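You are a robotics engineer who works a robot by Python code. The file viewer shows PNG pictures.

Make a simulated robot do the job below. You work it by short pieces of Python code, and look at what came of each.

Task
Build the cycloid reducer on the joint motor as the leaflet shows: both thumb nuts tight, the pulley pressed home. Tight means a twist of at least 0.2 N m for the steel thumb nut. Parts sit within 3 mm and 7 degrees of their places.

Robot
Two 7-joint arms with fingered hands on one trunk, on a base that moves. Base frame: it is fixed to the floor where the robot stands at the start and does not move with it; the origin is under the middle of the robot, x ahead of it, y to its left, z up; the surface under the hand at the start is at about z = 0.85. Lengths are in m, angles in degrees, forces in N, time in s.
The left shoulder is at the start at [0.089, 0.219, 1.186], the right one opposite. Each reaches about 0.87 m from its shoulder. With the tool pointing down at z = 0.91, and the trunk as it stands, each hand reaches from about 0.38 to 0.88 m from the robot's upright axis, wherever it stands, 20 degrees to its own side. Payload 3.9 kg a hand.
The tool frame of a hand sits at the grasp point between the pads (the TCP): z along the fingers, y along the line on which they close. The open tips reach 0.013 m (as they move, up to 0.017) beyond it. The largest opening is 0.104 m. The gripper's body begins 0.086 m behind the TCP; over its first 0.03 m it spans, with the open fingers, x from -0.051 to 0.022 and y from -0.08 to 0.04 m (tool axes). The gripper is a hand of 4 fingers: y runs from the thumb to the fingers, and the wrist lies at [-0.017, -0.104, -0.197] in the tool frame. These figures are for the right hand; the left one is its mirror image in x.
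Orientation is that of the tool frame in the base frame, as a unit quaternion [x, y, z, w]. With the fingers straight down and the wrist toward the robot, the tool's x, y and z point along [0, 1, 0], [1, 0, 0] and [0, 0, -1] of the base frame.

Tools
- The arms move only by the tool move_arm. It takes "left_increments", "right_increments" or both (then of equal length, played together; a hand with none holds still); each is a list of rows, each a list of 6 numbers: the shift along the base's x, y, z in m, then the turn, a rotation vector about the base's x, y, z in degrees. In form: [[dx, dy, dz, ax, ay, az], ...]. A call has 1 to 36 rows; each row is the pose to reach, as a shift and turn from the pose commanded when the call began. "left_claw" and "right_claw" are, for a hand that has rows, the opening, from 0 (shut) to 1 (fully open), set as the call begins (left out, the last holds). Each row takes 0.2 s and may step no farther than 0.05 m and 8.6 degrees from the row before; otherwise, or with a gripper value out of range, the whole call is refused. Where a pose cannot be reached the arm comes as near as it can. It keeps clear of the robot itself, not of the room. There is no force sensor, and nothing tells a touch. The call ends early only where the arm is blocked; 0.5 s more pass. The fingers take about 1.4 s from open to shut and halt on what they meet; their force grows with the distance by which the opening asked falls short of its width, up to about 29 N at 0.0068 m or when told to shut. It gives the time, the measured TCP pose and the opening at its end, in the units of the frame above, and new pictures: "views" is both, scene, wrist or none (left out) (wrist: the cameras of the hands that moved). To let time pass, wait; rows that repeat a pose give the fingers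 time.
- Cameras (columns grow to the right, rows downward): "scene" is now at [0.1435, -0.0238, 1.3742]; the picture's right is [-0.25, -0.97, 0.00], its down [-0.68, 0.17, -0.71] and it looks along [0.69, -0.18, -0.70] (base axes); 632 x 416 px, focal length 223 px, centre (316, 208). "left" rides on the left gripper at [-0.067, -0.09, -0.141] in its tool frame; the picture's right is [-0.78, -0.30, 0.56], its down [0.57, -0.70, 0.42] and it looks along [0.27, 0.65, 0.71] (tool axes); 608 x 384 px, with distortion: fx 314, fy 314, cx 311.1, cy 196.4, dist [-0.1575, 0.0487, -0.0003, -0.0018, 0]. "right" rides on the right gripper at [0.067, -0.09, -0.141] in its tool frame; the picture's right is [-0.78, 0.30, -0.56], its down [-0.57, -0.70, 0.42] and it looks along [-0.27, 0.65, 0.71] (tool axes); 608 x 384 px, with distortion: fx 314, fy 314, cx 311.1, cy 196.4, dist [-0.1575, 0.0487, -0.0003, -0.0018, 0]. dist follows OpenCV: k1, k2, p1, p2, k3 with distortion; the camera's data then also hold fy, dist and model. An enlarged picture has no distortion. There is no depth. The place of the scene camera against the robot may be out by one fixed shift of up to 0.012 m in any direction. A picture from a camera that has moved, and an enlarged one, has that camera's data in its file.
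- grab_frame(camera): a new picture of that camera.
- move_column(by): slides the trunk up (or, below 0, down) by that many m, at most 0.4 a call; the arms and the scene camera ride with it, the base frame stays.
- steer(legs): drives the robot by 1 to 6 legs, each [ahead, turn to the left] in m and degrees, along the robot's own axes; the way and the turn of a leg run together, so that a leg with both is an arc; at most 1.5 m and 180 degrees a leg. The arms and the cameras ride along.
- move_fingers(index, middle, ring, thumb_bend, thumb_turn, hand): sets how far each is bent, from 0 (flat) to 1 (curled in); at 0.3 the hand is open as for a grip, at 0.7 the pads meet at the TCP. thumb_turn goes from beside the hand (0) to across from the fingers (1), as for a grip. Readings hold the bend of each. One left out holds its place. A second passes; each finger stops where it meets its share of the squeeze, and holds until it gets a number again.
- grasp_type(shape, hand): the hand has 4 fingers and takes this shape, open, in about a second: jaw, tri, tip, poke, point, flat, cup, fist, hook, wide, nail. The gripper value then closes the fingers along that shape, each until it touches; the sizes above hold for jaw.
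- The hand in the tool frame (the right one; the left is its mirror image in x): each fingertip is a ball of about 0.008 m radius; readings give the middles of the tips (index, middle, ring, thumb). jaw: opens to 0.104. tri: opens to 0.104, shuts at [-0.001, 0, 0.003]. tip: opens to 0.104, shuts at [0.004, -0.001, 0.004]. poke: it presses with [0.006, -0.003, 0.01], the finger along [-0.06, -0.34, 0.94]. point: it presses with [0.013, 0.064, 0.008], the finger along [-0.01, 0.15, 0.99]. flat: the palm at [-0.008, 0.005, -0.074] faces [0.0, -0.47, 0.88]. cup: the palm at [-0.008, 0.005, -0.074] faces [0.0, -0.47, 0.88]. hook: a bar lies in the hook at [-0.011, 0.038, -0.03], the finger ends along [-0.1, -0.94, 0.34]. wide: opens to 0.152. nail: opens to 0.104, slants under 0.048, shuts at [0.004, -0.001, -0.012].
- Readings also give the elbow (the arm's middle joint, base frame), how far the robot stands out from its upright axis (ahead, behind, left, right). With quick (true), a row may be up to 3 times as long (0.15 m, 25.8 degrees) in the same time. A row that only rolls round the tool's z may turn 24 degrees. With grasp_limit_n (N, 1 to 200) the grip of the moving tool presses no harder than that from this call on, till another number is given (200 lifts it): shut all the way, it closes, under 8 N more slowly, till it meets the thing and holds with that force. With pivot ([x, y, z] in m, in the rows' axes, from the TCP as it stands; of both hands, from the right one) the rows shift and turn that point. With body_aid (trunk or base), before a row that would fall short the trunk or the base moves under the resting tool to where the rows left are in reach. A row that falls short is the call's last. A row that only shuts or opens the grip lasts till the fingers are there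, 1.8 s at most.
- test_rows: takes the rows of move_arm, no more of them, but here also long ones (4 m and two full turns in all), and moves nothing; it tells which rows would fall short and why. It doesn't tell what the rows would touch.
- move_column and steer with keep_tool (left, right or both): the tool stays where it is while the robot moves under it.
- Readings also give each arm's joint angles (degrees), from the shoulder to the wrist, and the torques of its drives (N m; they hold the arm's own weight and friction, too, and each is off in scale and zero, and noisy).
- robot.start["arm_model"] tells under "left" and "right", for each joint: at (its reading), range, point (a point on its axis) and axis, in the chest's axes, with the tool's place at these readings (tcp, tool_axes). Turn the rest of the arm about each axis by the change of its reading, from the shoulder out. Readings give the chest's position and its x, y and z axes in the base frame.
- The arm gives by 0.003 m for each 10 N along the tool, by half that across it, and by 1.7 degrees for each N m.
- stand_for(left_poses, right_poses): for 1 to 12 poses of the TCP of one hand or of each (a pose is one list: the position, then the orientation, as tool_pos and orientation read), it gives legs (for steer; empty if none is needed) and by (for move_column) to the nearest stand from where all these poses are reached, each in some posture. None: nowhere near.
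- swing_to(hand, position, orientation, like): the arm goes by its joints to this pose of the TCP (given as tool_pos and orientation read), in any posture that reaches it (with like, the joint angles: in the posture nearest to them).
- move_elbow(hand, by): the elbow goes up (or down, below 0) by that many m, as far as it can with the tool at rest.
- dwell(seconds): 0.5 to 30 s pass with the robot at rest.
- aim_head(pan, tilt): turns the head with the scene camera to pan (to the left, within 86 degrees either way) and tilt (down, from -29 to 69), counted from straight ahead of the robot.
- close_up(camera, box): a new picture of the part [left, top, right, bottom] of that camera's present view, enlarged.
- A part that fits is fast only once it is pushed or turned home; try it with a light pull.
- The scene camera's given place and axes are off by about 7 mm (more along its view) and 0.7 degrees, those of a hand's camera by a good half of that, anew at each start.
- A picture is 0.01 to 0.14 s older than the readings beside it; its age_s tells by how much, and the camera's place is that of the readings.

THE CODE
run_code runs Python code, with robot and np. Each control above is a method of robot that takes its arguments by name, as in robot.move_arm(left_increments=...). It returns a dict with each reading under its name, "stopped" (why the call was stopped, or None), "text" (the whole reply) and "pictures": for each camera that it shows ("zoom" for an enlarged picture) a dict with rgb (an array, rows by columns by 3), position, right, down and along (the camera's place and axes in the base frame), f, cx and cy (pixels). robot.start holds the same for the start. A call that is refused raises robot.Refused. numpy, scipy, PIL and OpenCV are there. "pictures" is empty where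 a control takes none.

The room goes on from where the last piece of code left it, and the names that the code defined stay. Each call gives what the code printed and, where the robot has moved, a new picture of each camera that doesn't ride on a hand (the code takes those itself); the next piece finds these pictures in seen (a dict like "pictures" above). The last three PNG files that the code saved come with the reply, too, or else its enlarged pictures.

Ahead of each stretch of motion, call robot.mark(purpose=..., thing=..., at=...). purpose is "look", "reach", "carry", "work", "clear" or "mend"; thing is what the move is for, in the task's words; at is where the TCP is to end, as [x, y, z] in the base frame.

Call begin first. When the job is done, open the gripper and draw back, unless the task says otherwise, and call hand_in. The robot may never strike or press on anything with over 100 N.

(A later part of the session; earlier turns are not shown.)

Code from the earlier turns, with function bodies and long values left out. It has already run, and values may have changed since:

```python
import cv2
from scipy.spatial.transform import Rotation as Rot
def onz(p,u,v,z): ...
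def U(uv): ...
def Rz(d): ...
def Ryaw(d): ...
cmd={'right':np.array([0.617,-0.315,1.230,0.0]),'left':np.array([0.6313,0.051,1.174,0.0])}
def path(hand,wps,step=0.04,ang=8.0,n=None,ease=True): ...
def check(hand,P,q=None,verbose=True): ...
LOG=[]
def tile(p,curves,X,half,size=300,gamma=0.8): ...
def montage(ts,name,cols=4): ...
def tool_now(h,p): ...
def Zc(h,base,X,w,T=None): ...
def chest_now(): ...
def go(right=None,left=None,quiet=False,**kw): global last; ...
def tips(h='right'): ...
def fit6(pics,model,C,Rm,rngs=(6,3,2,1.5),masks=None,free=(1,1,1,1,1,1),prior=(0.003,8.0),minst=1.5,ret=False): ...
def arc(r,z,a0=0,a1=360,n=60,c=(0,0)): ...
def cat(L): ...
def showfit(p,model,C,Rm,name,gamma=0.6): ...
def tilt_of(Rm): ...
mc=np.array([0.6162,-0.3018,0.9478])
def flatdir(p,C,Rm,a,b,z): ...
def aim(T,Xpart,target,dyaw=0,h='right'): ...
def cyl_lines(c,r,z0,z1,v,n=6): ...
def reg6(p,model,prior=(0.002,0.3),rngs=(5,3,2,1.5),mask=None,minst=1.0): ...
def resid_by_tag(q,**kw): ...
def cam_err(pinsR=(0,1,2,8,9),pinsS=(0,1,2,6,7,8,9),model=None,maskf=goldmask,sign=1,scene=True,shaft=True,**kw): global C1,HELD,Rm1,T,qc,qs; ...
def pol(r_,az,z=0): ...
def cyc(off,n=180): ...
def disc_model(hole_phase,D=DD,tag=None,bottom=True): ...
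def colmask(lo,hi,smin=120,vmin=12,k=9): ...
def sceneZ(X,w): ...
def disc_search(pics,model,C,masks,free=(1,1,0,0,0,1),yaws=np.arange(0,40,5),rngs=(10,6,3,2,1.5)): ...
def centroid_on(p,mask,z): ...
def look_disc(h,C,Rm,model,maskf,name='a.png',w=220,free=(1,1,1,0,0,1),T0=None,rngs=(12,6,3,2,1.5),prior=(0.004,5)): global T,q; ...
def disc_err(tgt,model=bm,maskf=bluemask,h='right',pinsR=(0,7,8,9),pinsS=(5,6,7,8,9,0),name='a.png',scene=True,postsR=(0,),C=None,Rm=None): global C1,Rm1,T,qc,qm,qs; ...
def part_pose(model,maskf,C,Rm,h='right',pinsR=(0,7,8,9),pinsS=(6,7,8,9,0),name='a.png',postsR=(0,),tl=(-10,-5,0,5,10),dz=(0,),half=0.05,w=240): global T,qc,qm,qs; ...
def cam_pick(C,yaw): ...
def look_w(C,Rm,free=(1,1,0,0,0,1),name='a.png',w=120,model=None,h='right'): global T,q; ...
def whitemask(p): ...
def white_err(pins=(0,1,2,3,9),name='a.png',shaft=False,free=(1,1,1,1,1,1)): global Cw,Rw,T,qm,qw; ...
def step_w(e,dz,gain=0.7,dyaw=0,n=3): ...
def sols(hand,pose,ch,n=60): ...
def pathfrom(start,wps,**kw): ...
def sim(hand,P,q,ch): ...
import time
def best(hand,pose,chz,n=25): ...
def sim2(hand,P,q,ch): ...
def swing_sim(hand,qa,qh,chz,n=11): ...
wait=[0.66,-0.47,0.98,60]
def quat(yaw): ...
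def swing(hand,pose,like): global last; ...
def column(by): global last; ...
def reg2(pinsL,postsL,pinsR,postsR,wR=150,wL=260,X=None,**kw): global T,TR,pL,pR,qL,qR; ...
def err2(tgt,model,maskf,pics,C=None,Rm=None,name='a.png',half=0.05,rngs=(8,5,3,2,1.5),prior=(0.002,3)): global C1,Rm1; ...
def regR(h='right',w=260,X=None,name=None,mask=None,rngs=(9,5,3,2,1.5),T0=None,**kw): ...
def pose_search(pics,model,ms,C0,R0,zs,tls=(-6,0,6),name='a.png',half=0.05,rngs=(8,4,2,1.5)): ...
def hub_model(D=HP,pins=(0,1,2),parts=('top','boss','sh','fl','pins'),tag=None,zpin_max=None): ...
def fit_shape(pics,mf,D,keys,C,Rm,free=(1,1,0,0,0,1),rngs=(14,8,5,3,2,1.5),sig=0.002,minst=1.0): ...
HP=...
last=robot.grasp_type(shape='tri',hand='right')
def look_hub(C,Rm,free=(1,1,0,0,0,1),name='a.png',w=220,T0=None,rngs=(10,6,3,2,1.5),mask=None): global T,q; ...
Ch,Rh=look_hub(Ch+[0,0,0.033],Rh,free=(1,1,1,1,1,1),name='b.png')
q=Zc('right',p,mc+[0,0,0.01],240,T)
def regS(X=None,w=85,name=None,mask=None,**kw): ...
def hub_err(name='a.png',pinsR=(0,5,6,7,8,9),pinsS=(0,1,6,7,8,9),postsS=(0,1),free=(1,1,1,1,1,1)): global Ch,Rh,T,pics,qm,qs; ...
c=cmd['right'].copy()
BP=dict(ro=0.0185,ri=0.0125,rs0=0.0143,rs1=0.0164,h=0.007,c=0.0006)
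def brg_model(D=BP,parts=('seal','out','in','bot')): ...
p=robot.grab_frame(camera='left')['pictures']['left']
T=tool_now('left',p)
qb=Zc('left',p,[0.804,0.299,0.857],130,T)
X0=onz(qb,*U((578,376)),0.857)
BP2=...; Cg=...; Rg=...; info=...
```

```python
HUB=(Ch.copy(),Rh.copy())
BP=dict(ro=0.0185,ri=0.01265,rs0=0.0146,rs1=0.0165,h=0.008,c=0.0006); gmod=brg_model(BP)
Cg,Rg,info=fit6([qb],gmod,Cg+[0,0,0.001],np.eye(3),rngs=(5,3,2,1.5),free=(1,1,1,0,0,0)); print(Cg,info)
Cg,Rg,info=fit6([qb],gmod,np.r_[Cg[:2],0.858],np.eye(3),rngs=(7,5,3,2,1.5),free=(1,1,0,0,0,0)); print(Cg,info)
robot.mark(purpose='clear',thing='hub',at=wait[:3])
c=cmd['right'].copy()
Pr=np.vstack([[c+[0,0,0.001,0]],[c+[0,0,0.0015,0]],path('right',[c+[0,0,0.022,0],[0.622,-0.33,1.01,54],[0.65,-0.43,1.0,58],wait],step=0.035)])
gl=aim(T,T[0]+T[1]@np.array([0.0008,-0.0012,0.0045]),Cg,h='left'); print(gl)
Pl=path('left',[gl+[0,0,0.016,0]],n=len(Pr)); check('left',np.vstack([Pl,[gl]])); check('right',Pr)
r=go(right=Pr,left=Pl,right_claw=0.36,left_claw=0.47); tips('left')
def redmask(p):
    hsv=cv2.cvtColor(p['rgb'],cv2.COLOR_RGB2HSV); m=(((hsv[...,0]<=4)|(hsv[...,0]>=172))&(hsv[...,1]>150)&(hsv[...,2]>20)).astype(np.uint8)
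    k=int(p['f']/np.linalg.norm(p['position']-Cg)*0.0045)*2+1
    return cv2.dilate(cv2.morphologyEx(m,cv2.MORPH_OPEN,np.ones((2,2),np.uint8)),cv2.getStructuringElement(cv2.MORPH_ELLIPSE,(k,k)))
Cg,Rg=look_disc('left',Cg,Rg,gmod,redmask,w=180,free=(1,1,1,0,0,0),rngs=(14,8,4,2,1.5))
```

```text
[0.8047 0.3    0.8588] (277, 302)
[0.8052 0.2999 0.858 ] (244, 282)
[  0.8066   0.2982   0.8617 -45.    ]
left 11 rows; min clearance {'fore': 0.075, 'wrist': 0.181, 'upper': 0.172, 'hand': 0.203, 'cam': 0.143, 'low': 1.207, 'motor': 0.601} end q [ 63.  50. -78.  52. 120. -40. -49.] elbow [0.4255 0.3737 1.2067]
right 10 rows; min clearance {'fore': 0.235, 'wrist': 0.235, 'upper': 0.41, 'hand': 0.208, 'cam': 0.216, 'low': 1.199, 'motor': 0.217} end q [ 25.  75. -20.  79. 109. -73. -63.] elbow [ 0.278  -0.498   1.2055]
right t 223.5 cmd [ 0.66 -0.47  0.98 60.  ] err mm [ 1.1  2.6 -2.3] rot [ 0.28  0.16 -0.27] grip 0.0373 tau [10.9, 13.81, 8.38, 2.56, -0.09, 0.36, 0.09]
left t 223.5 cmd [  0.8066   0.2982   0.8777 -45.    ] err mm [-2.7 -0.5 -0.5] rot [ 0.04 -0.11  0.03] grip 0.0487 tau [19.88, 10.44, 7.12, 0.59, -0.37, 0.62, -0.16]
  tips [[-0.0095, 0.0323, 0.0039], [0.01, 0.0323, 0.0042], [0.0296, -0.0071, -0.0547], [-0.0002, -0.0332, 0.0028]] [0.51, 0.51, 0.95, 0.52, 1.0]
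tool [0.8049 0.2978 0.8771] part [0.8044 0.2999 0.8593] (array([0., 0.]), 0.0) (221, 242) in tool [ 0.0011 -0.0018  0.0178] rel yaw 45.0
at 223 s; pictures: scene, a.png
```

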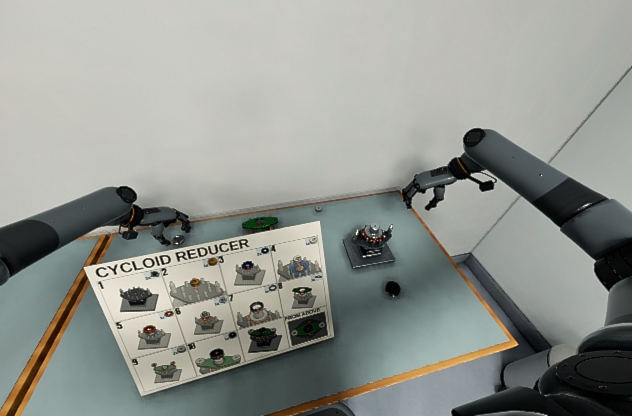

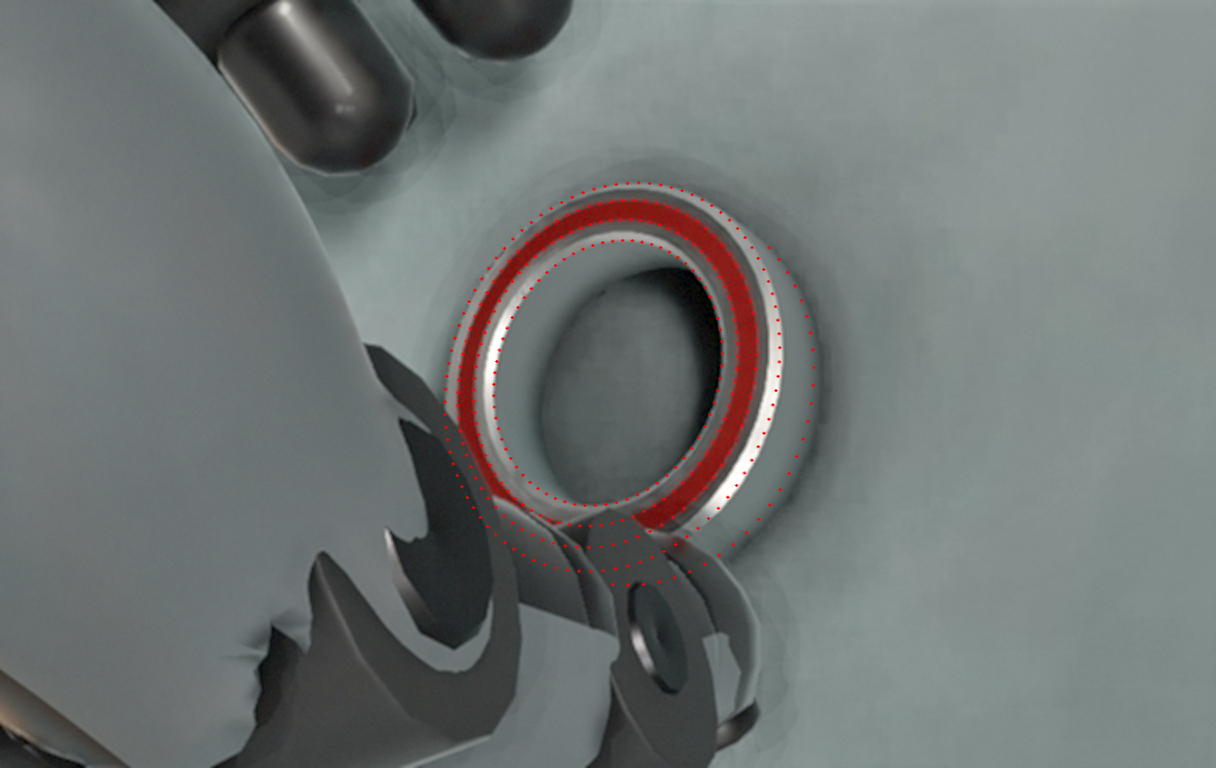

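```python
c=cmd['left'].copy(); d=np.array([-0.0007,0.0005,0,0])
r=go(left=[c+d*0.7+[0,0,-0.006,0],c+d+[0,0,-0.012,0],c+d+[0,0,-0.0155,0]]); tips('left')
BP['h']=0.0088; gmod=brg_model(BP)
Cg,Rg=look_disc('left',Cg,Rg,gmod,redmask,w=180,free=(1,1,1,0,0,0),rngs=(14,8,4,2,1.5))
```

```text
left t 224.4 cmd [  0.8059   0.2987   0.8622 -45.    ] err mm [-0.9 -0.9  0.9] rot [ 0.15 -0.06  0.03] grip 0.0487 tau [19.2, 10.15, 6.38, 0.91, -0.41, 0.51, -0.11]
  tips [[-0.0095, 0.0323, 0.0039], [0.01, 0.0323, 0.0042], [0.0296, -0.0071, -0.0547], [0.0002, -0.0346, 0.003]] [0.51, 0.51, 0.95, 0.51, 1.0]
tool [0.8049 0.2969 0.8623] part [0.8053 0.2996 0.8585] (array([0., 0.]), 0.0) (187, 206) in tool [ 0.0021 -0.0016  0.0038] rel yaw 45.0
at 224 s; pictures: scene, a.png
```

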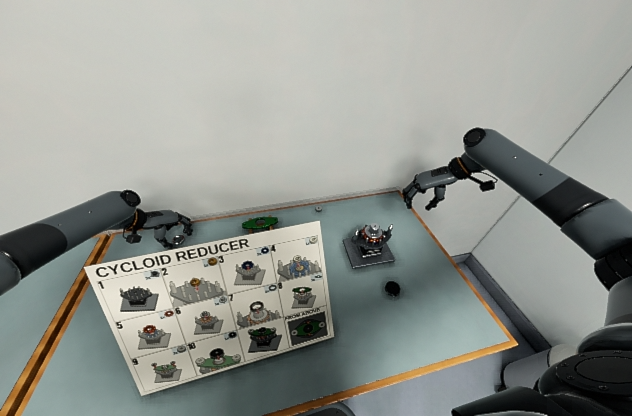

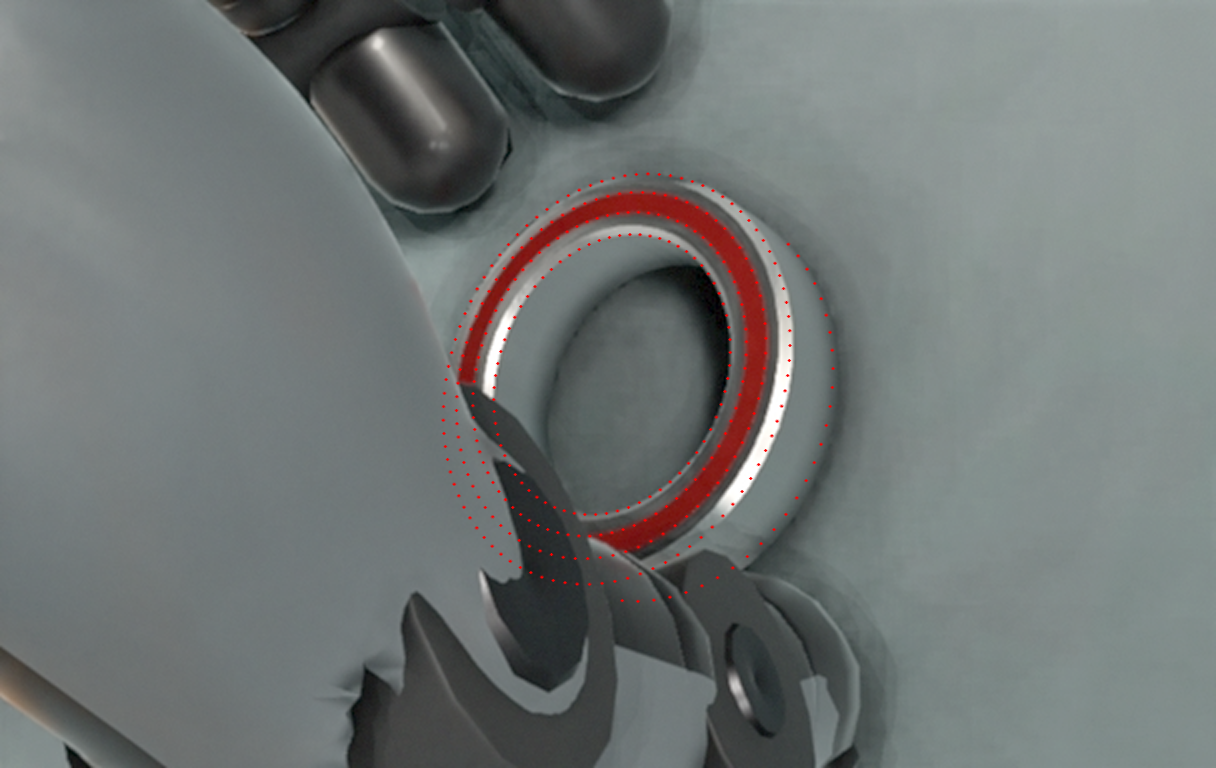

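```python
c=cmd['left'].copy()
r=go(left=[c+[0.0004,0.0004,-0.0003,0]],left_claw=0.0,grasp_limit_n=3); tips('left')
Cg,Rg=look_disc('left',Cg,Rg,gmod,redmask,w=180,free=(1,1,1,1,1,0),rngs=(14,8,4,2,1.5))
```

```text
left t 225.1 cmd [  0.8063   0.2991   0.8619 -45.    ] err mm [ 0.  -0.2  1.2] rot [ 0.26 -0.02  0.18] grip 0.0354 tau [19.19, 9.33, 6.05, 1.1, -0.33, 0.54, -0.14]
  tips [[-0.0084, 0.0242, 0.0036], [0.0112, 0.0229, 0.0041], [0.0296, -0.0071, -0.0547], [0.0003, -0.0298, 0.0032]] [0.57, 0.57, 0.95, 0.56, 1.0]
tool [0.8064 0.2989 0.8627] part [0.8057 0.2994 0.8591] (array([ 0.2, -0.7]), -0.0) (162, 197) in tool [-0.0002 -0.0009  0.0036] rel yaw 44.9
at 225 s; pictures: scene, a.png
```

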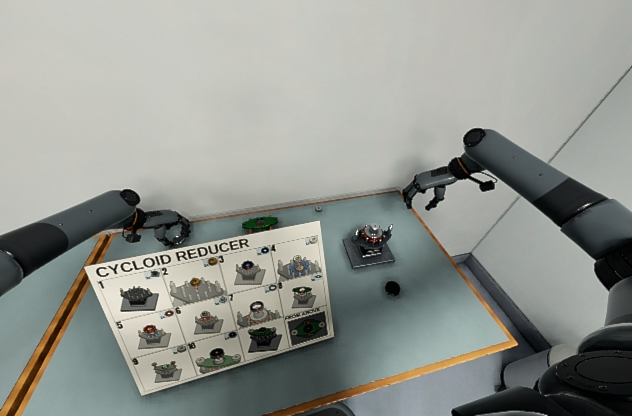

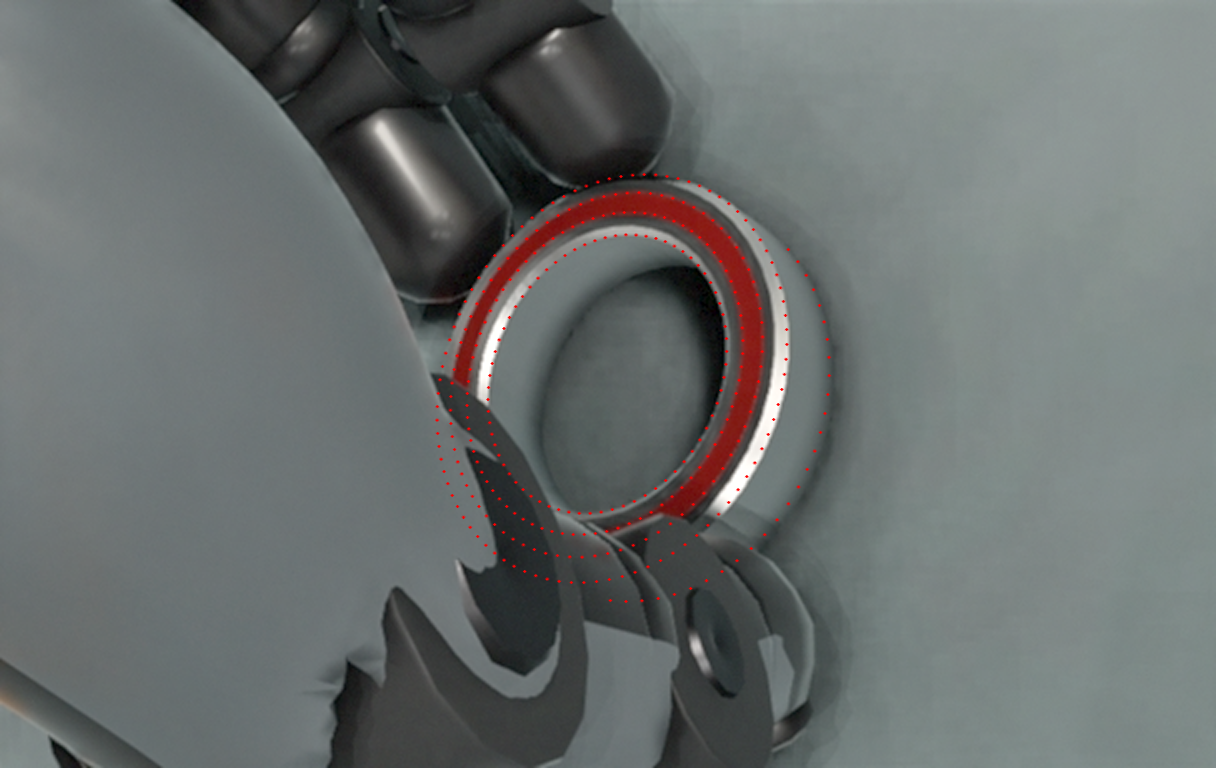

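```python
robot.mark(purpose='carry',thing='bearing',at=[0.616,-0.302,0.966])
c=cmd['left'].copy()
r=go(left=[c+[0,0,z,0] for z in (0.004,0.010,0.019,0.030)]); tips('left')
Cg,Rg=look_disc('left',Cg+[0,0,0.029],Rg,gmod,redmask,w=180,free=(1,1,1,1,1,0),rngs=(14,8,4,2,1.5))
HELD=(T[1].T@(Cg-T[0]),T[1].T@Rg)
TR,qR,pR=regR('right',pins=(3,4,6,7,8),posts=[0,1],shaft=False,w=190)
qs=regS(pins=(0,1,5,6,7,8,9),shaft=False,w=70)
hm2=hub_model(HP,parts=('top','boss','sh','fl'))
Ch,Rh,info=fit6([qR,qs],hm2,HUB[0],HUB[1],rngs=(5,3,2,1.5),free=(1,1,1,1,1,0)); print('hub',(Ch-mc)*1e3,tilt_of(Rh),info,'top',(Ch+Rh@[0,0,0.048]-mc)*1e3)
montage([tile(p,[Ch+hm2(Rh.T@(p['position']-Ch))[0]@Rh.T],mc+[0,0,0.01],0.045,640,0.6) for p in (qR,qs)],'b.png',2)
```

```text
left t 226.5 cmd [  0.8063   0.2991   0.8919 -45.    ] err mm [-0.3  0.  -0.3] rot [ 0.26 -0.02  0.03] grip 0.0303 tau [19.59, 9.43, 8.01, 0.5, -0.29, 0.5, -0.21]
  tips [[-0.0087, 0.022, 0.0039], [0.0112, 0.0204, 0.0036], [0.0302, -0.0068, -0.0593], [0.0004, -0.0262, 0.0026]] [0.59, 0.6, 0.98, 0.58, 1.0]
tool [0.8065 0.2987 0.8923] part [0.8057 0.2996 0.8886] (array([ 1.1, -4.1]), -0.2) (83, 107) in tool [ 0.     -0.0012  0.0037] rel yaw 44.8
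reg right (157, 181) tool [ 0.66   -0.4684  0.9769] vs read [-0.1 -0.4 -2.3] vs cmd [-0.   1.6 -3.1] rot [ 0.58 -0.09 -0.02]
reg scene (251, 278) [-0.   2.5 -7.4]
hub [ -0.0049   0.4773 -20.6591] (array([-0. , -0.2]), -76.6) (361, 466) top [-0.0263  0.3248 27.3406]
at 226 s; pictures: scene, a.png, b.png
```

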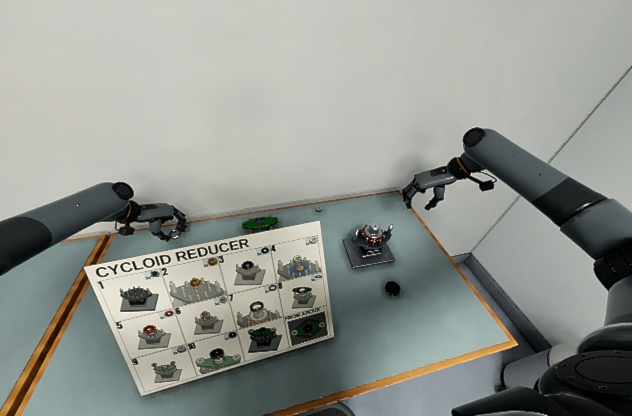

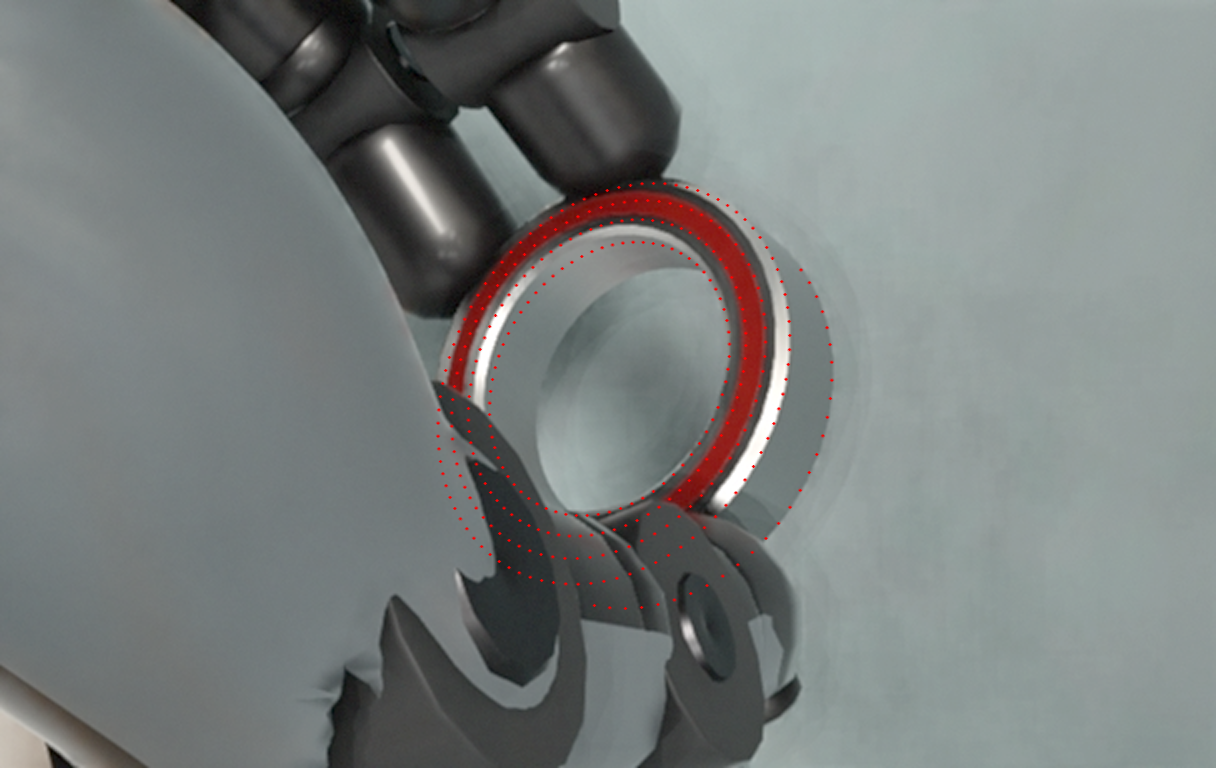

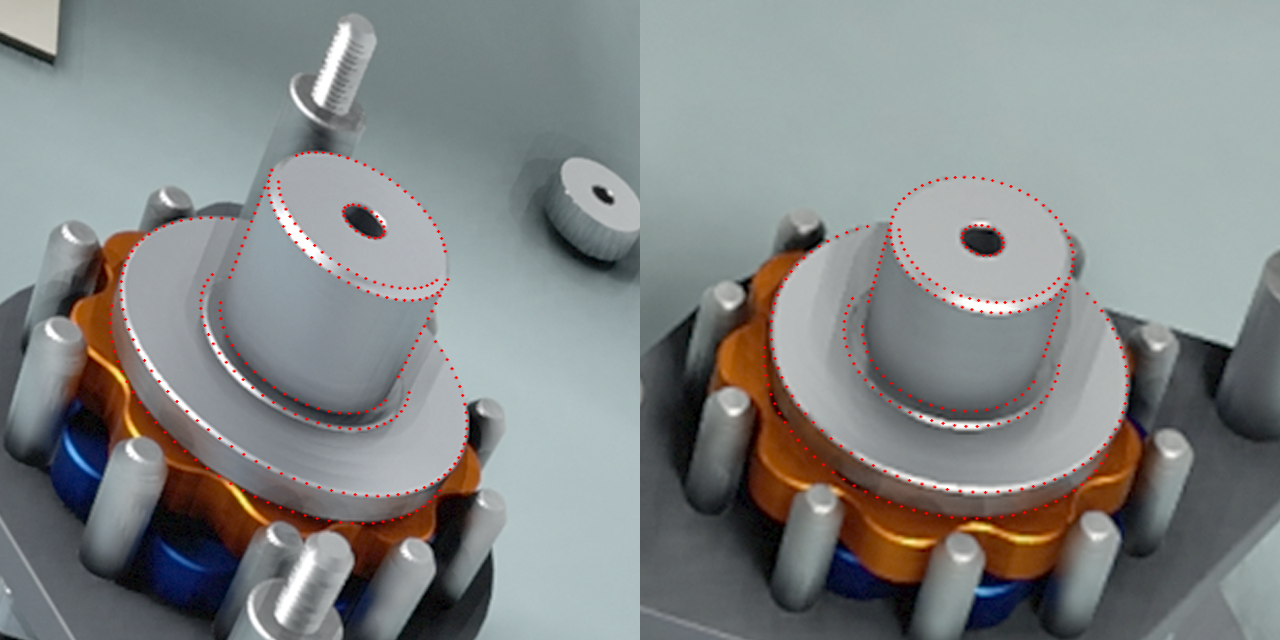

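```python
def redimg(p):
    q=dict(p); r=p['rgb'].astype(np.float32); s=(r[...,0]-0.5*(r[...,1]+r[...,2])-2*np.abs(r[...,1]-r[...,2]))/(r.sum(2)+25); g=np.clip(s*300,0,255).astype(np.uint8); q['rgb']=np.dstack([g,g,g]); return q
def fit_brg(pics,C,Rm,prior=(0.002,4),d=0.0012):
    seal=brg_model(BP,parts=('seal',)); rp=[redimg(p) for p in pics]; ms=[redmask(p) for p in pics]
    out=[fit6(rp,seal,C+[a,b,z],Rm,rngs=(6,4,2,1.5),free=(1,1,1,1,1,0),prior=prior,minst=4) for a in (-d,0,d) for b in (-d,0,d) for z in (0,)]
    C1,Rm1,i1=max(out,key=lambda o:o[2][0])
    C2,Rm2,i2=fit6(pics,gmod,C1,Rm1,rngs=(2.5,2,1.5),free=(1,1,1,1,1,0),prior=prior,masks=ms)
    print('  seal',C1,tilt_of(Rm1)[0],i1,'all',C2,tilt_of(Rm2)[0],i2); return C2,Rm2
Cg,Rg=fit_brg([q],np.array([0.8060,0.2992,0.8886]),np.eye(3)); print('in tool',T[1].T@(Cg-T[0])); showfit(q,gmod,Cg,Rg,'a.png')
HELD=(T[1].T@(Cg-T[0]),T[1].T@Rg)
BOSS=Ch+Rh@[0,0,0.048]
qa=np.array(last['left_joint angles']); ch=chest_now()
for yw in (-13,-5,0):
    gB=np.r_[BOSS+[0,0,0.0088+0.006]-Ryaw(yw)@HELD[0],yw]
    PG=path('left',[[0.80,0.29,0.98,-45],[0.77,0.20,1.07,-42],[0.73,0.03,1.08,-36],[0.70,-0.14,1.06,-26],[0.655,-0.26,1.03,yw-4],[gB[0]+0.003,gB[1]+0.003,1.012,yw],gB],step=0.04)
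    o=sim2('left',PG,qa,ch); print(yw,gB,len(PG),None if o is None else (np.round(o[0]),o[1:]))
```

```text
seal [0.8052 0.2992 0.8901] [ 0.1 -1.4] (56, 64) all [0.8053 0.2994 0.89  ] [-0.  -2.3] (110, 138)
in tool [-0.0004 -0.0014  0.0023]
-13 [  0.6176  -0.3014   0.9922 -13.    ] 22 (array([ 97.,  -4., -95.,  71.,  58., -66.,  95.]), ({'fore': 0.095, 'upper': 0.19, 'hand': 0.117, 'cam': 0.099, 'wrist': 0.095}, 19, 40))
-5 [ 0.6176 -0.3012  0.9922 -5.    ] 22 (array([ 98.,  -7., -95.,  67.,  60., -71., 100.]), ({'fore': 0.095, 'upper': 0.192, 'hand': 0.118, 'cam': 0.098, 'wrist': 0.095}, 16, 40))
0 [ 0.6175 -0.3011  0.9922  0.    ] 22 (array([ 98.,  -9., -94.,  64.,  61., -73., 103.]), ({'fore': 0.096, 'upper': 0.194, 'hand': 0.118, 'cam': 0.098, 'wrist': 0.096}, 14, 40))
at 226 s; pictures: a.png
```

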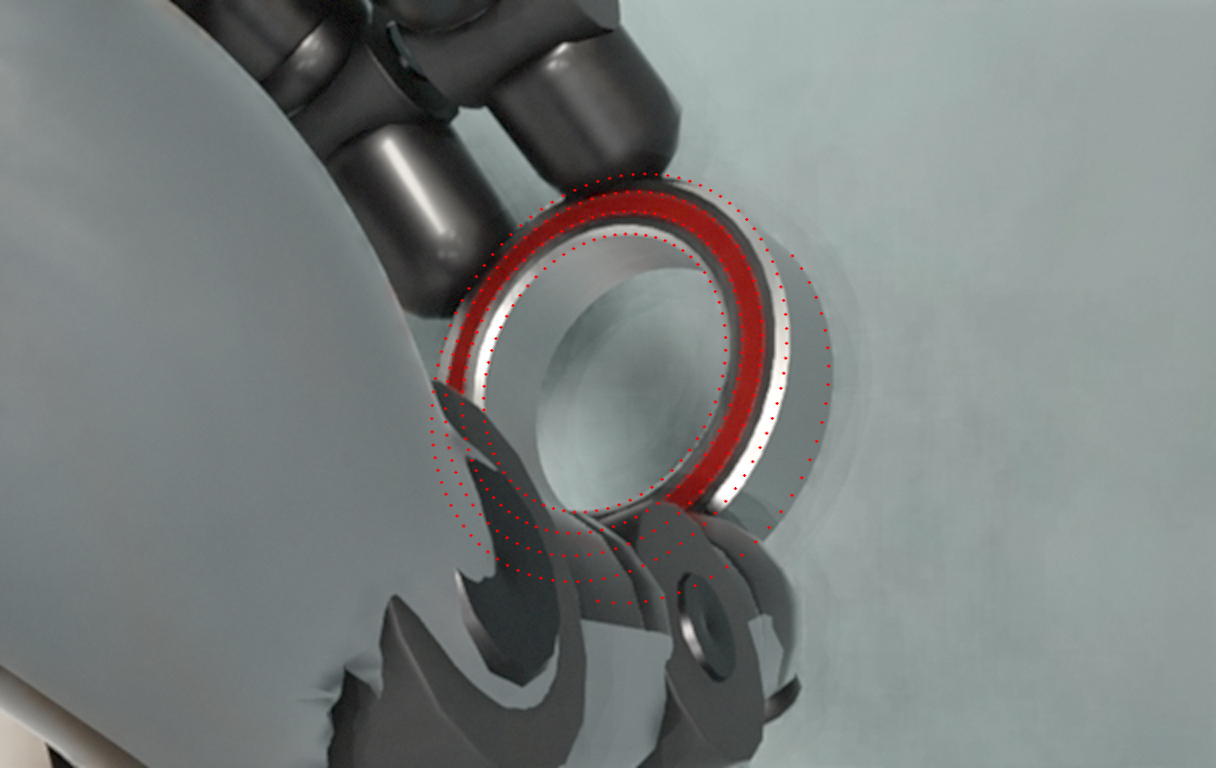

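```python
HELD=(np.array([-0.0001,-0.0011,0.0032]),Ryaw(-45).T@np.eye(3))
yw=-10
gB=np.r_[BOSS+[0,0,0.0088+0.007]-Ryaw(yw)@HELD[0],yw]
PG=path('left',[[0.80,0.29,0.97,-45],[0.77,0.20,1.05,-42],[0.73,0.03,1.065,-36],[0.70,-0.14,1.05,-26],[0.655,-0.26,1.025,yw-4],[gB[0]+0.003,gB[1]+0.003,1.012,yw],gB],step=0.04)
o=sim2('left',PG,qa,ch); print(o); assert o[1]['fore']>0.07
r=go(left=PG); tips('left')
KW=dict(pinsL=(4,5,6,7),postsL=[1],pinsR=(3,4,6,7,8),postsR=[0,1],wR=190,X=mc+[0,0,0.015])
pics=reg2(**KW)
def brg_err(name='a.png'):
    global Cg,Rg
    Cg=T[0]+T[1]@HELD[0]
    Cg,Rg=fit_brg(pics,Cg,T[1]@HELD[1]); b=Cg+Rg@[0,0,-BP['h']]
    print('bottom - boss top',np.round((b-BOSS)*1e3,2),tilt_of(Rg)[0],'in tool',T[1].T@(Cg-T[0]))
    montage([tile(p,[Cg+gmod(Rg.T@(p['position']-Cg))[0]@Rg.T,(Ch+hm2(Rh.T@(p['position']-Ch))[0]@Rh.T,1)],BOSS,0.035,640,0.6) for p in pics],name,2)
    return b-BOSS
e=brg_err()
```

```text
(array([ 97.1754,  -5.2191, -94.0401,  69.6175,  58.2657, -68.2015,  96.6501]), {'fore': 0.087, 'upper': 0.189, 'hand': 0.112, 'cam': 0.089, 'wrist': 0.087}, 18, 38)
left t 231.8 cmd [  0.6173  -0.3016   0.9941 -10.    ] err mm [1.1 2.4 0.9] rot [-0.01 -0.16  0.02] grip 0.0303 tau [15.41, 8.57, 7.8, -0.62, -1.59, -0.09, -0.15]
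  tips [[-0.0099, 0.0214, 0.0039], [0.0112, 0.0204, 0.0036], [0.0302, -0.0068, -0.0593], [0.0004, -0.0262, 0.0026]] [0.59, 0.6, 0.98, 0.57, 1.0]
reg right (134, 170) tool [ 0.6595 -0.4695  0.9761] vs read [ 0.7 -0.9 -3.3] vs cmd [-0.5  0.5 -3.9] rot [ 0.69 -0.03 -0.02]
reg left (148, 160) tool [ 0.6182 -0.3002  0.9939] vs read [-0.5 -0.5 -1. ] vs cmd [ 0.9  1.4 -0.2] rot [-0.14 -0.23 -0.7 ]
  seal [ 0.6175 -0.2995  0.991 ] [ 0.3 -2.8] (183, 213) all [ 0.6174 -0.3     0.9912] [ 0.  -2.6] (217, 257)
bottom - boss top [1.18 1.84 7.31] [ 0.  -2.6] in tool [-0.     -0.0009  0.0027]
at 232 s; pictures: scene, a.png
```

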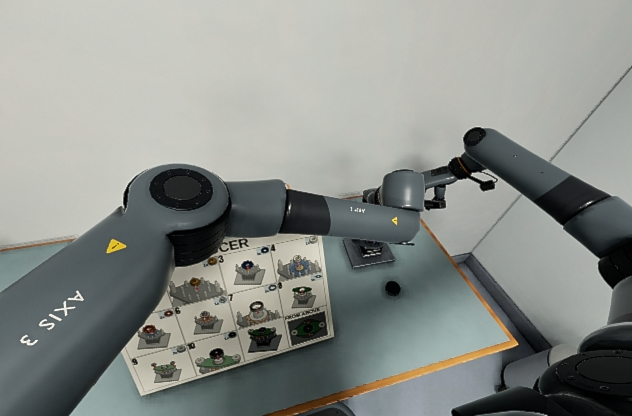

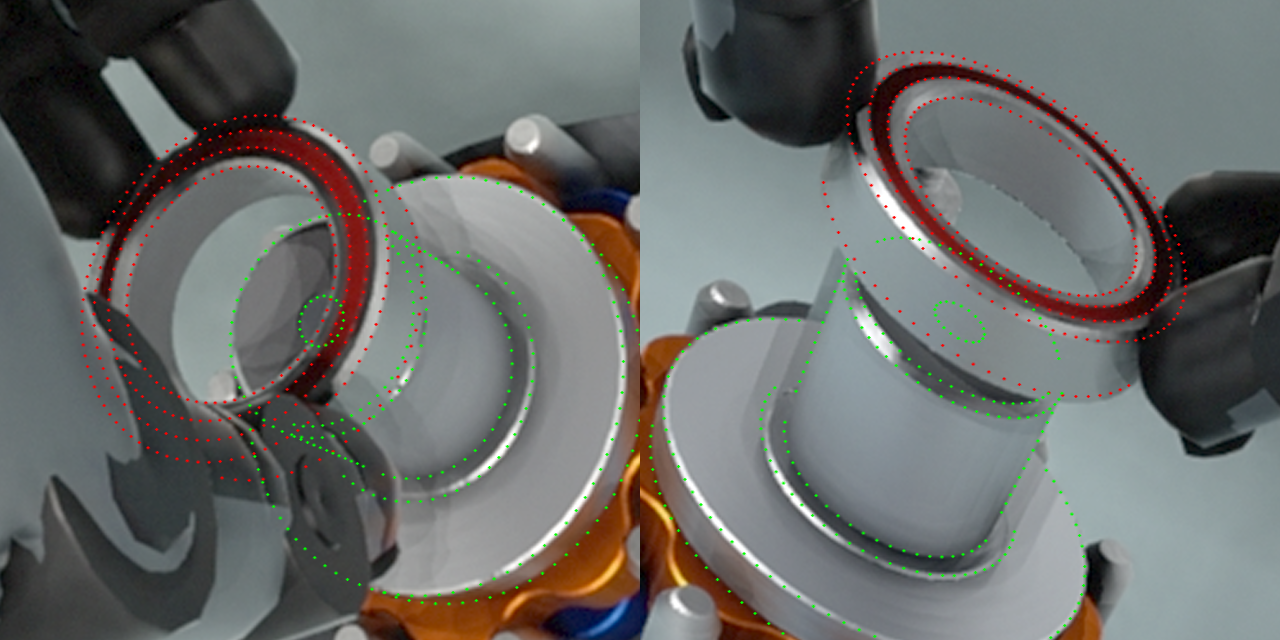

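```python
cmdT={'left':np.zeros(2),'right':np.zeros(2)}
def Rcmd(yaw,t): return Rot.from_rotvec(np.radians([t[0],t[1],0])).as_matrix()@Ryaw(yaw)
def rows_of(hand,P,tilt=None):
    c=cmd[hand]; out=[]; t0=cmdT[hand]; t1=t0 if tilt is None else np.array(tilt,float)
    for i,p in enumerate(P):
        dy=p[3]-c[3]; rv=[0.0,0.0,float(dy)]
        if np.any(t0) or np.any(t1):
            f=min(1,(i+1)/max(1,0.7*len(P))); rv=[float(x) for x in np.degrees(Rot.from_matrix(Rcmd(p[3],t0+(t1-t0)*f)@Rcmd(c[3],t0).T).as_rotvec())]
        out.append([float(p[0]-c[0]),float(p[1]-c[1]),float(p[2]-c[2])]+rv)
    return out
def go(right=None,left=None,quiet=False,tilt={},**kw):
    global last
    a={}
    if right is not None: a['right_increments']=rows_of('right',right,tilt.get('right'))
    if left is not None: a['left_increments']=rows_of('left',left,tilt.get('left'))
    r=robot.move_arm(**a,**kw); last=r
    if right is not None: cmd['right']=np.array(right[-1],float)
    if left is not None: cmd['left']=np.array(left[-1],float)
    for h in tilt: cmdT[h]=np.array(tilt[h],float)
    LOG.append(dict(r={k:v for k,v in r.items() if k!='pictures'},cmd={k:v.copy() for k,v in cmd.items()}))
    for h,P in (('right',right),('left',left)):
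        if P is None or quiet: continue
        Rm=Rot.from_quat(r[h+'_orientation']).as_matrix(); e=np.degrees(Rot.from_matrix(Rm@Rcmd(cmd[h][3],cmdT[h]).T).as_rotvec())
        print(h,'t',r['time'],'cmd',cmd[h],'err mm',np.round((np.array(r[h+'_tool_pos'])-cmd[h][:3])*1000,1),'rot',np.round(e,2),'grip',r[h+'_grip_width'],'tau',r[h+'_joint torques'])
    if r['stopped']: print('STOPPED',r['stopped']); print(r['text'])
    return r
HELD=(T[1].T@(Cg-T[0]),T[1].T@Rg)
c=cmd['left'].copy(); d=np.array([-0.0007,-0.0007,-0.0055,0])
r=go(left=[c+d*[0.6,0.6,0.5,0],c+d],tilt={'left':[-2.2,0]})
pics=reg2(**KW); e=brg_err()
```

```text
left t 232.7 cmd [  0.6166  -0.3023   0.9886 -10.    ] err mm [-0.5  2.   1. ] rot [0.01 0.11 0.02] grip 0.0303 tau [15.61, 7.64, 7.91, -0.63, -1.51, -0.13, -0.23]
reg right (139, 169) tool [ 0.6601 -0.4689  0.9757] vs read [ 0.5 -0.5 -3. ] vs cmd [ 0.1  1.1 -4.3] rot [ 0.73 -0.   -0.01]
reg left (143, 153) tool [ 0.6164 -0.301   0.9884] vs read [-0.3 -1.3 -0.9] vs cmd [-0.2  1.3 -0.2] rot [-2.5  -0.03 -0.6 ]
  seal [ 0.6155 -0.3014  0.9859] [ 0.6 -0.2] (188, 216) all [ 0.6156 -0.301   0.9857] [ 0.5 -0.1] (241, 294)
bottom - boss top [-0.65  0.46  1.72] [ 0.5 -0.1] in tool [-0.0001 -0.0008  0.0028]
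at 233 s; pictures: scene, a.png
```

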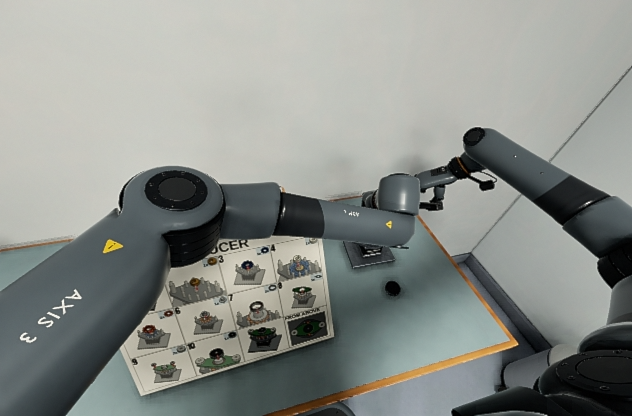

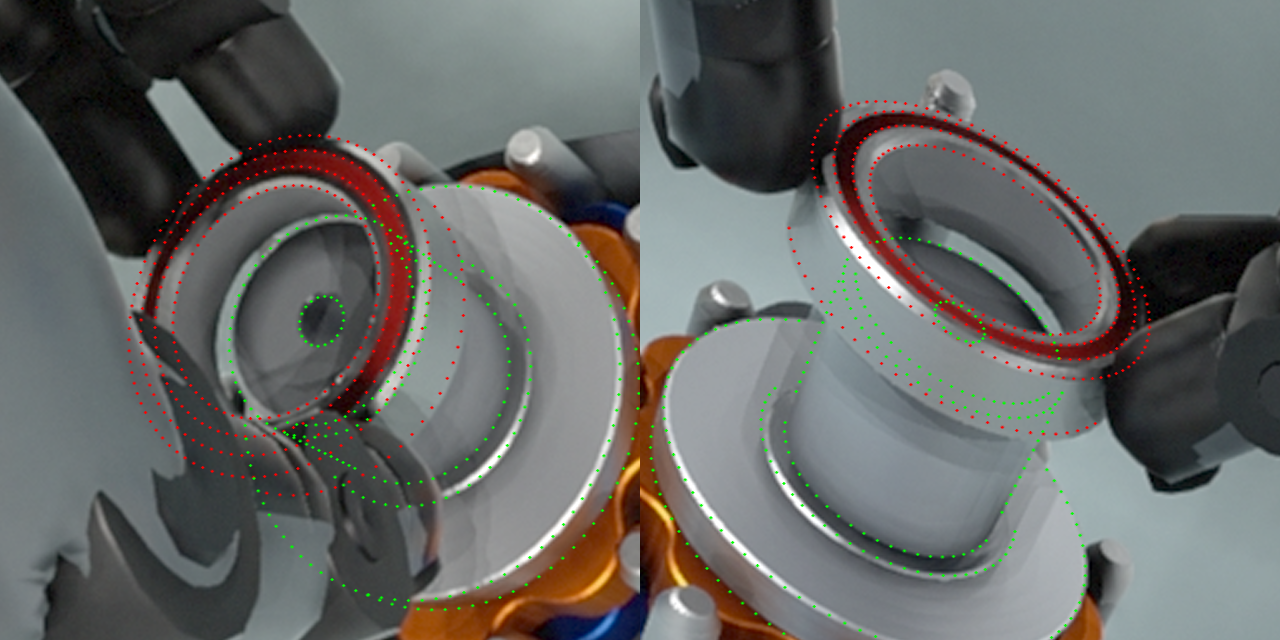

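```python
c=cmd['left'].copy(); d=np.array([0.0004,-0.0002,0,0])
r=go(left=[c+d+[0,0,-z,0] for z in (0.001,0.003,0.0055)]); tips('left')
pics=reg2(**KW); e=brg_err()
```

```text
left t 233.8 cmd [  0.617   -0.3025   0.9831 -10.    ] err mm [ 0.2  2.4 -0.1] rot [-0.08  0.04 -0.07] grip 0.0303 tau [15.05, 7.07, 7.91, -0.62, -1.4, -0.17, -0.21]
  tips [[-0.0099, 0.0214, 0.0039], [0.0112, 0.0204, 0.0036], [0.0302, -0.0068, -0.0593], [0.0004, -0.0262, 0.0026]] [0.59, 0.6, 0.98, 0.57, 1.0]
reg right (141, 168) tool [ 0.6599 -0.4691  0.975 ] vs read [ 0.4 -0.8 -3.7] vs cmd [-0.1  0.9 -5. ] rot [ 1.06 -0.11 -0.05]
reg left (143, 157) tool [ 0.6164 -0.3018  0.982 ] vs read [-1.  -1.  -0.5] vs cmd [-0.6  0.7 -1.1] rot [-2.35 -0.06 -0.61]
  seal [ 0.6159 -0.3012  0.9787] [ 0.3 -0.9] (189, 219) all [ 0.6158 -0.3017  0.979 ] [ 0.5 -0.6] (260, 324)
bottom - boss top [-0.48 -0.16 -4.94] [ 0.5 -0.6] in tool [ 0.0001 -0.0007  0.003 ]
at 234 s; pictures: scene, a.png
```

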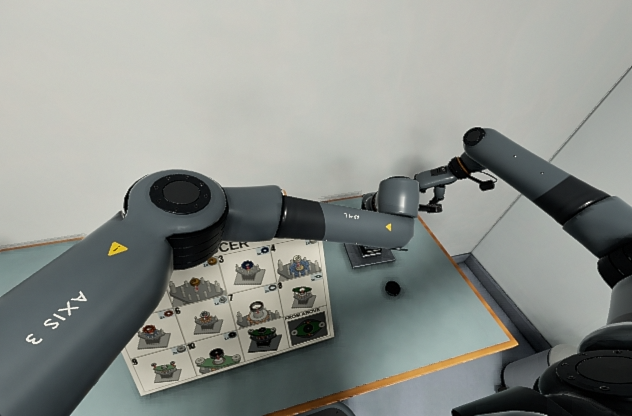

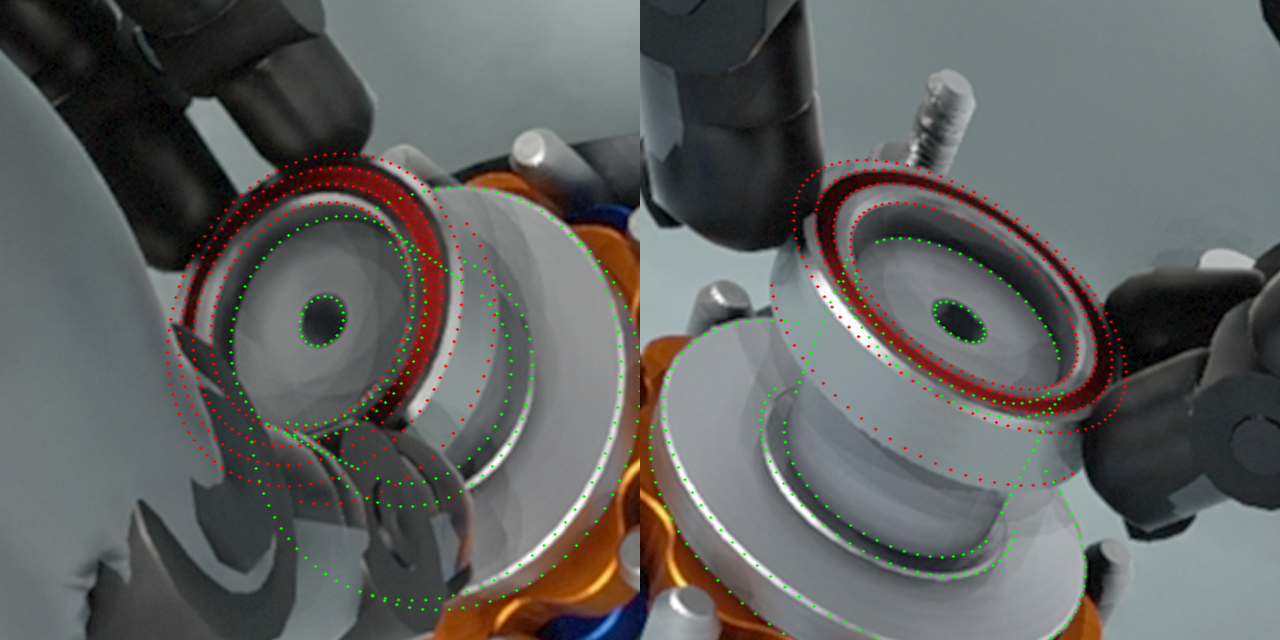

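```python
c=cmd['left'].copy(); d=np.array([0.0002,0,0,0])
r=go(left=[c+d+[0,0,-z,0] for z in (0.003,0.007,0.011,0.0145,0.0175)]); tips('left')
pics=reg2(**KW); e=brg_err()
```

```text
left t 235.4 cmd [  0.6172  -0.3025   0.9656 -10.    ] err mm [-0.2  1.2  0.4] rot [0.01 0.11 0.09] grip 0.0303 tau [15.55, 7.49, 7.79, -0.22, -1.62, -0.01, -0.11]
  tips [[-0.0099, 0.0214, 0.0039], [0.0112, 0.0204, 0.0036], [0.0302, -0.0068, -0.0593], [0.0004, -0.0262, 0.0026]] [0.59, 0.6, 0.98, 0.57, 1.0]
reg right (137, 174) tool [ 0.6601 -0.4691  0.975 ] vs read [ 0.5 -0.8 -3.7] vs cmd [ 0.1  0.9 -5. ] rot [ 1.08 -0.06 -0.01]
reg left (137, 150) tool [ 0.6164 -0.3022  0.965 ] vs read [-0.6 -0.5  0.1] vs cmd [-0.7  0.3 -0.6] rot [-2.57 -0.14 -0.66]
  seal [ 0.6155 -0.3025  0.9624] [1.  0.5] (103, 120) all [ 0.6157 -0.3023  0.9629] [-1.  -2.8] (147, 172)
bottom - boss top [ -0.32  -0.37 -21.03] [-1.  -2.8] in tool [-0.0001 -0.0007  0.0021]
at 235 s; pictures: scene, a.png
```

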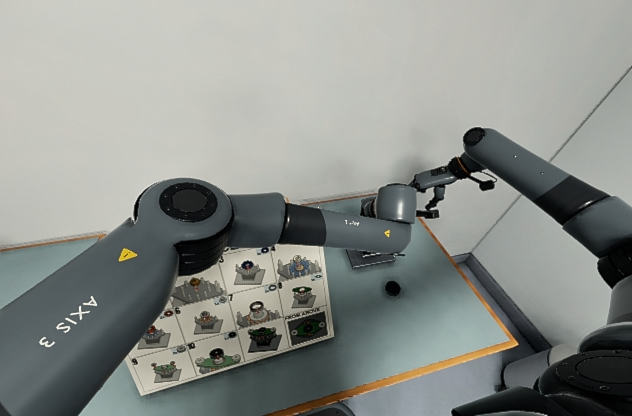

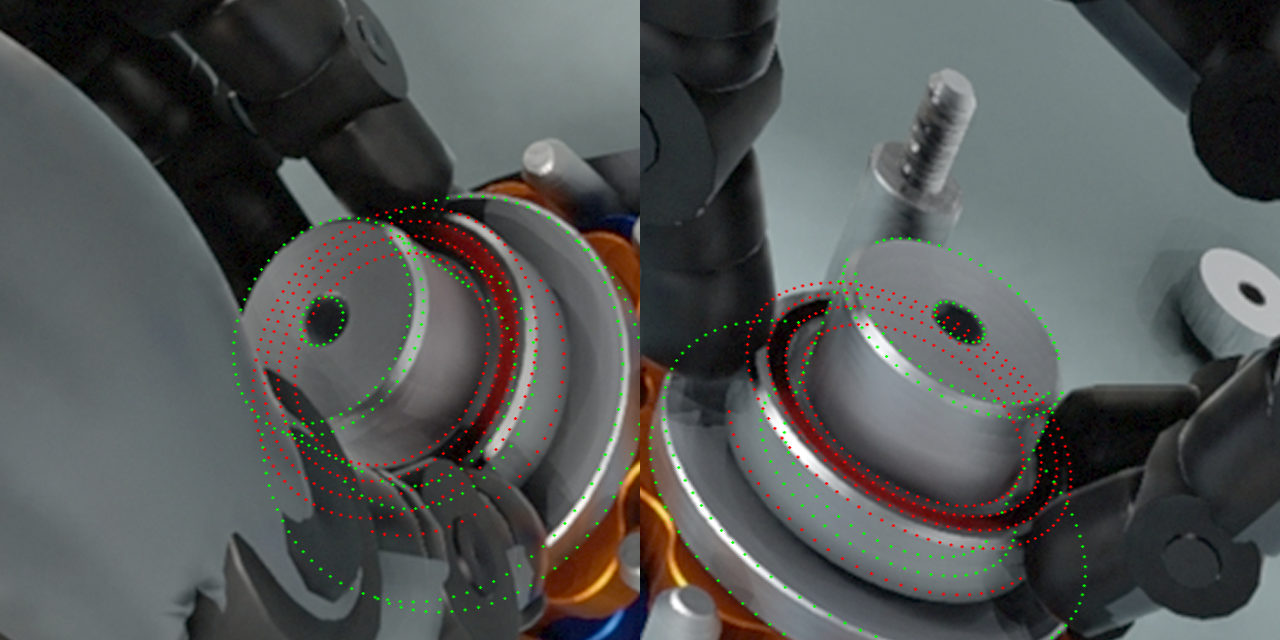

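```python
t0=time.time(); ch=chest_now(); ch0=(ch[0]-[0,0,0.2],ch[1])
for hand in ('right','left'):
    for dz in (-0.1,0,0.1,0.2,0.3):
        chz=(ch0[0]+[0,0,dz],ch0[1])
        for yw in ((0,12) if hand=='right' else (0,)):
            S_=[s for s in sols(hand,[0.811,0.029,0.869,yw],chz,36) if s[2]>5]
            out=[]
            for flip in (False,True):
                L=[s for s in S_ if (s[0][5]>0)==flip]
                if L:
                    s=max(L,key=lambda s:min(s[1]['fore'],s[1]['upper']-0.02,s[1]['motor'])); out.append((np.round(s[0]).astype(int).tolist(),round(float(s[1]['fore']),3),round(float(s[1]['upper']),3),round(float(s[1]['motor']),3)))
            print(hand,dz,yw,out)
print(time.time()-t0)
```

```text
right -0.1 0 [([76, 17, -45, 71, 36, -90, 54], 0.083, 0.1, 0.116), ([97, 30, -71, 54, -110, 72, -133], 0.083, 0.13, 0.106)]
right -0.1 12 [([73, 16, -39, 73, 37, -87, 40], 0.089, 0.104, 0.117), ([103, 34, -87, 55, -90, 60, -146], 0.086, 0.145, 0.123)]
right 0 0 [([64, 11, -43, 71, 23, -84, 53], 0.059, 0.094, 0.13), ([91, 29, -79, 56, -112, 63, -127], 0.072, 0.141, 0.145)]
right 0 12 [([68, 21, -52, 75, 39, -76, 48], 0.071, 0.133, 0.098), ([98, 32, -94, 57, -93, 50, -140], 0.08, 0.154, 0.161)]
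right 0.1 0 [([73, 23, -78, 71, 43, -64, 74], 0.041, 0.147, 0.143), ([75, 22, -64, 54, -133, 62, -128], 0.067, 0.14, 0.149)]
right 0.1 12 [([66, 22, -66, 71, 39, -62, 55], 0.05, 0.152, 0.126), ([67, 21, -51, 55, -137, 61, -148], 0.084, 0.147, 0.119)]
right 0.2 0 [([92, 12, -128, 61, 67, -34, 99], 0.043, 0.172, 0.233), ([93, 7, -134, 37, -71, 30, -122], 0.098, 0.165, 0.26)]
right 0.2 12 [([94, 13, -133, 63, 66, -22, 93], 0.049, 0.182, 0.22), ([90, 12, -128, 39, -69, 25, -141], 0.095, 0.167, 0.237)]
right 0.3 0 [([72, -8, -142, 23, 90, -26, 80], 0.019, 0.176, 0.259)]
right 0.3 12 [([75, -2, -138, 32, 82, -18, 75], 0.031, 0.179, 0.239)]
left -0.1 0 [([133, 32, -135, 85, 112, -36, 67], 0.003, 0.157, 0.279), ([130, 32, -141, 66, -44, 39, -144], 0.034, 0.14, 0.381)]
left 0 0 [([120, 33, -131, 88, 87, -33, 85], 0.022, 0.156, 0.297), ([119, 31, -135, 66, -61, 34, -132], 0.071, 0.146, 0.377)]
left 0.1 0 [([99, 34, -118, 83, 63, -40, 92], 0.032, 0.139, 0.304), ([109, 25, -136, 61, -69, 28, -124], 0.1, 0.168, 0.373)]
left 0.2 0 [([99, 18, -141, 71, 60, -23, 113], 0.054, 0.196, 0.326), ([87, 24, -113, 49, -99, 34, -119], 0.097, 0.157, 0.371)]
left 0.3 0 [([58, 14, -87, 45, 33, -39, 76], 0.006, 0.153, 0.287), ([74, 9, -120, 23, -85, 25, -132], 0.092, 0.177, 0.377)]
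24.123810291290283
at 235 s; pictures: none, as the robot has not moved
```

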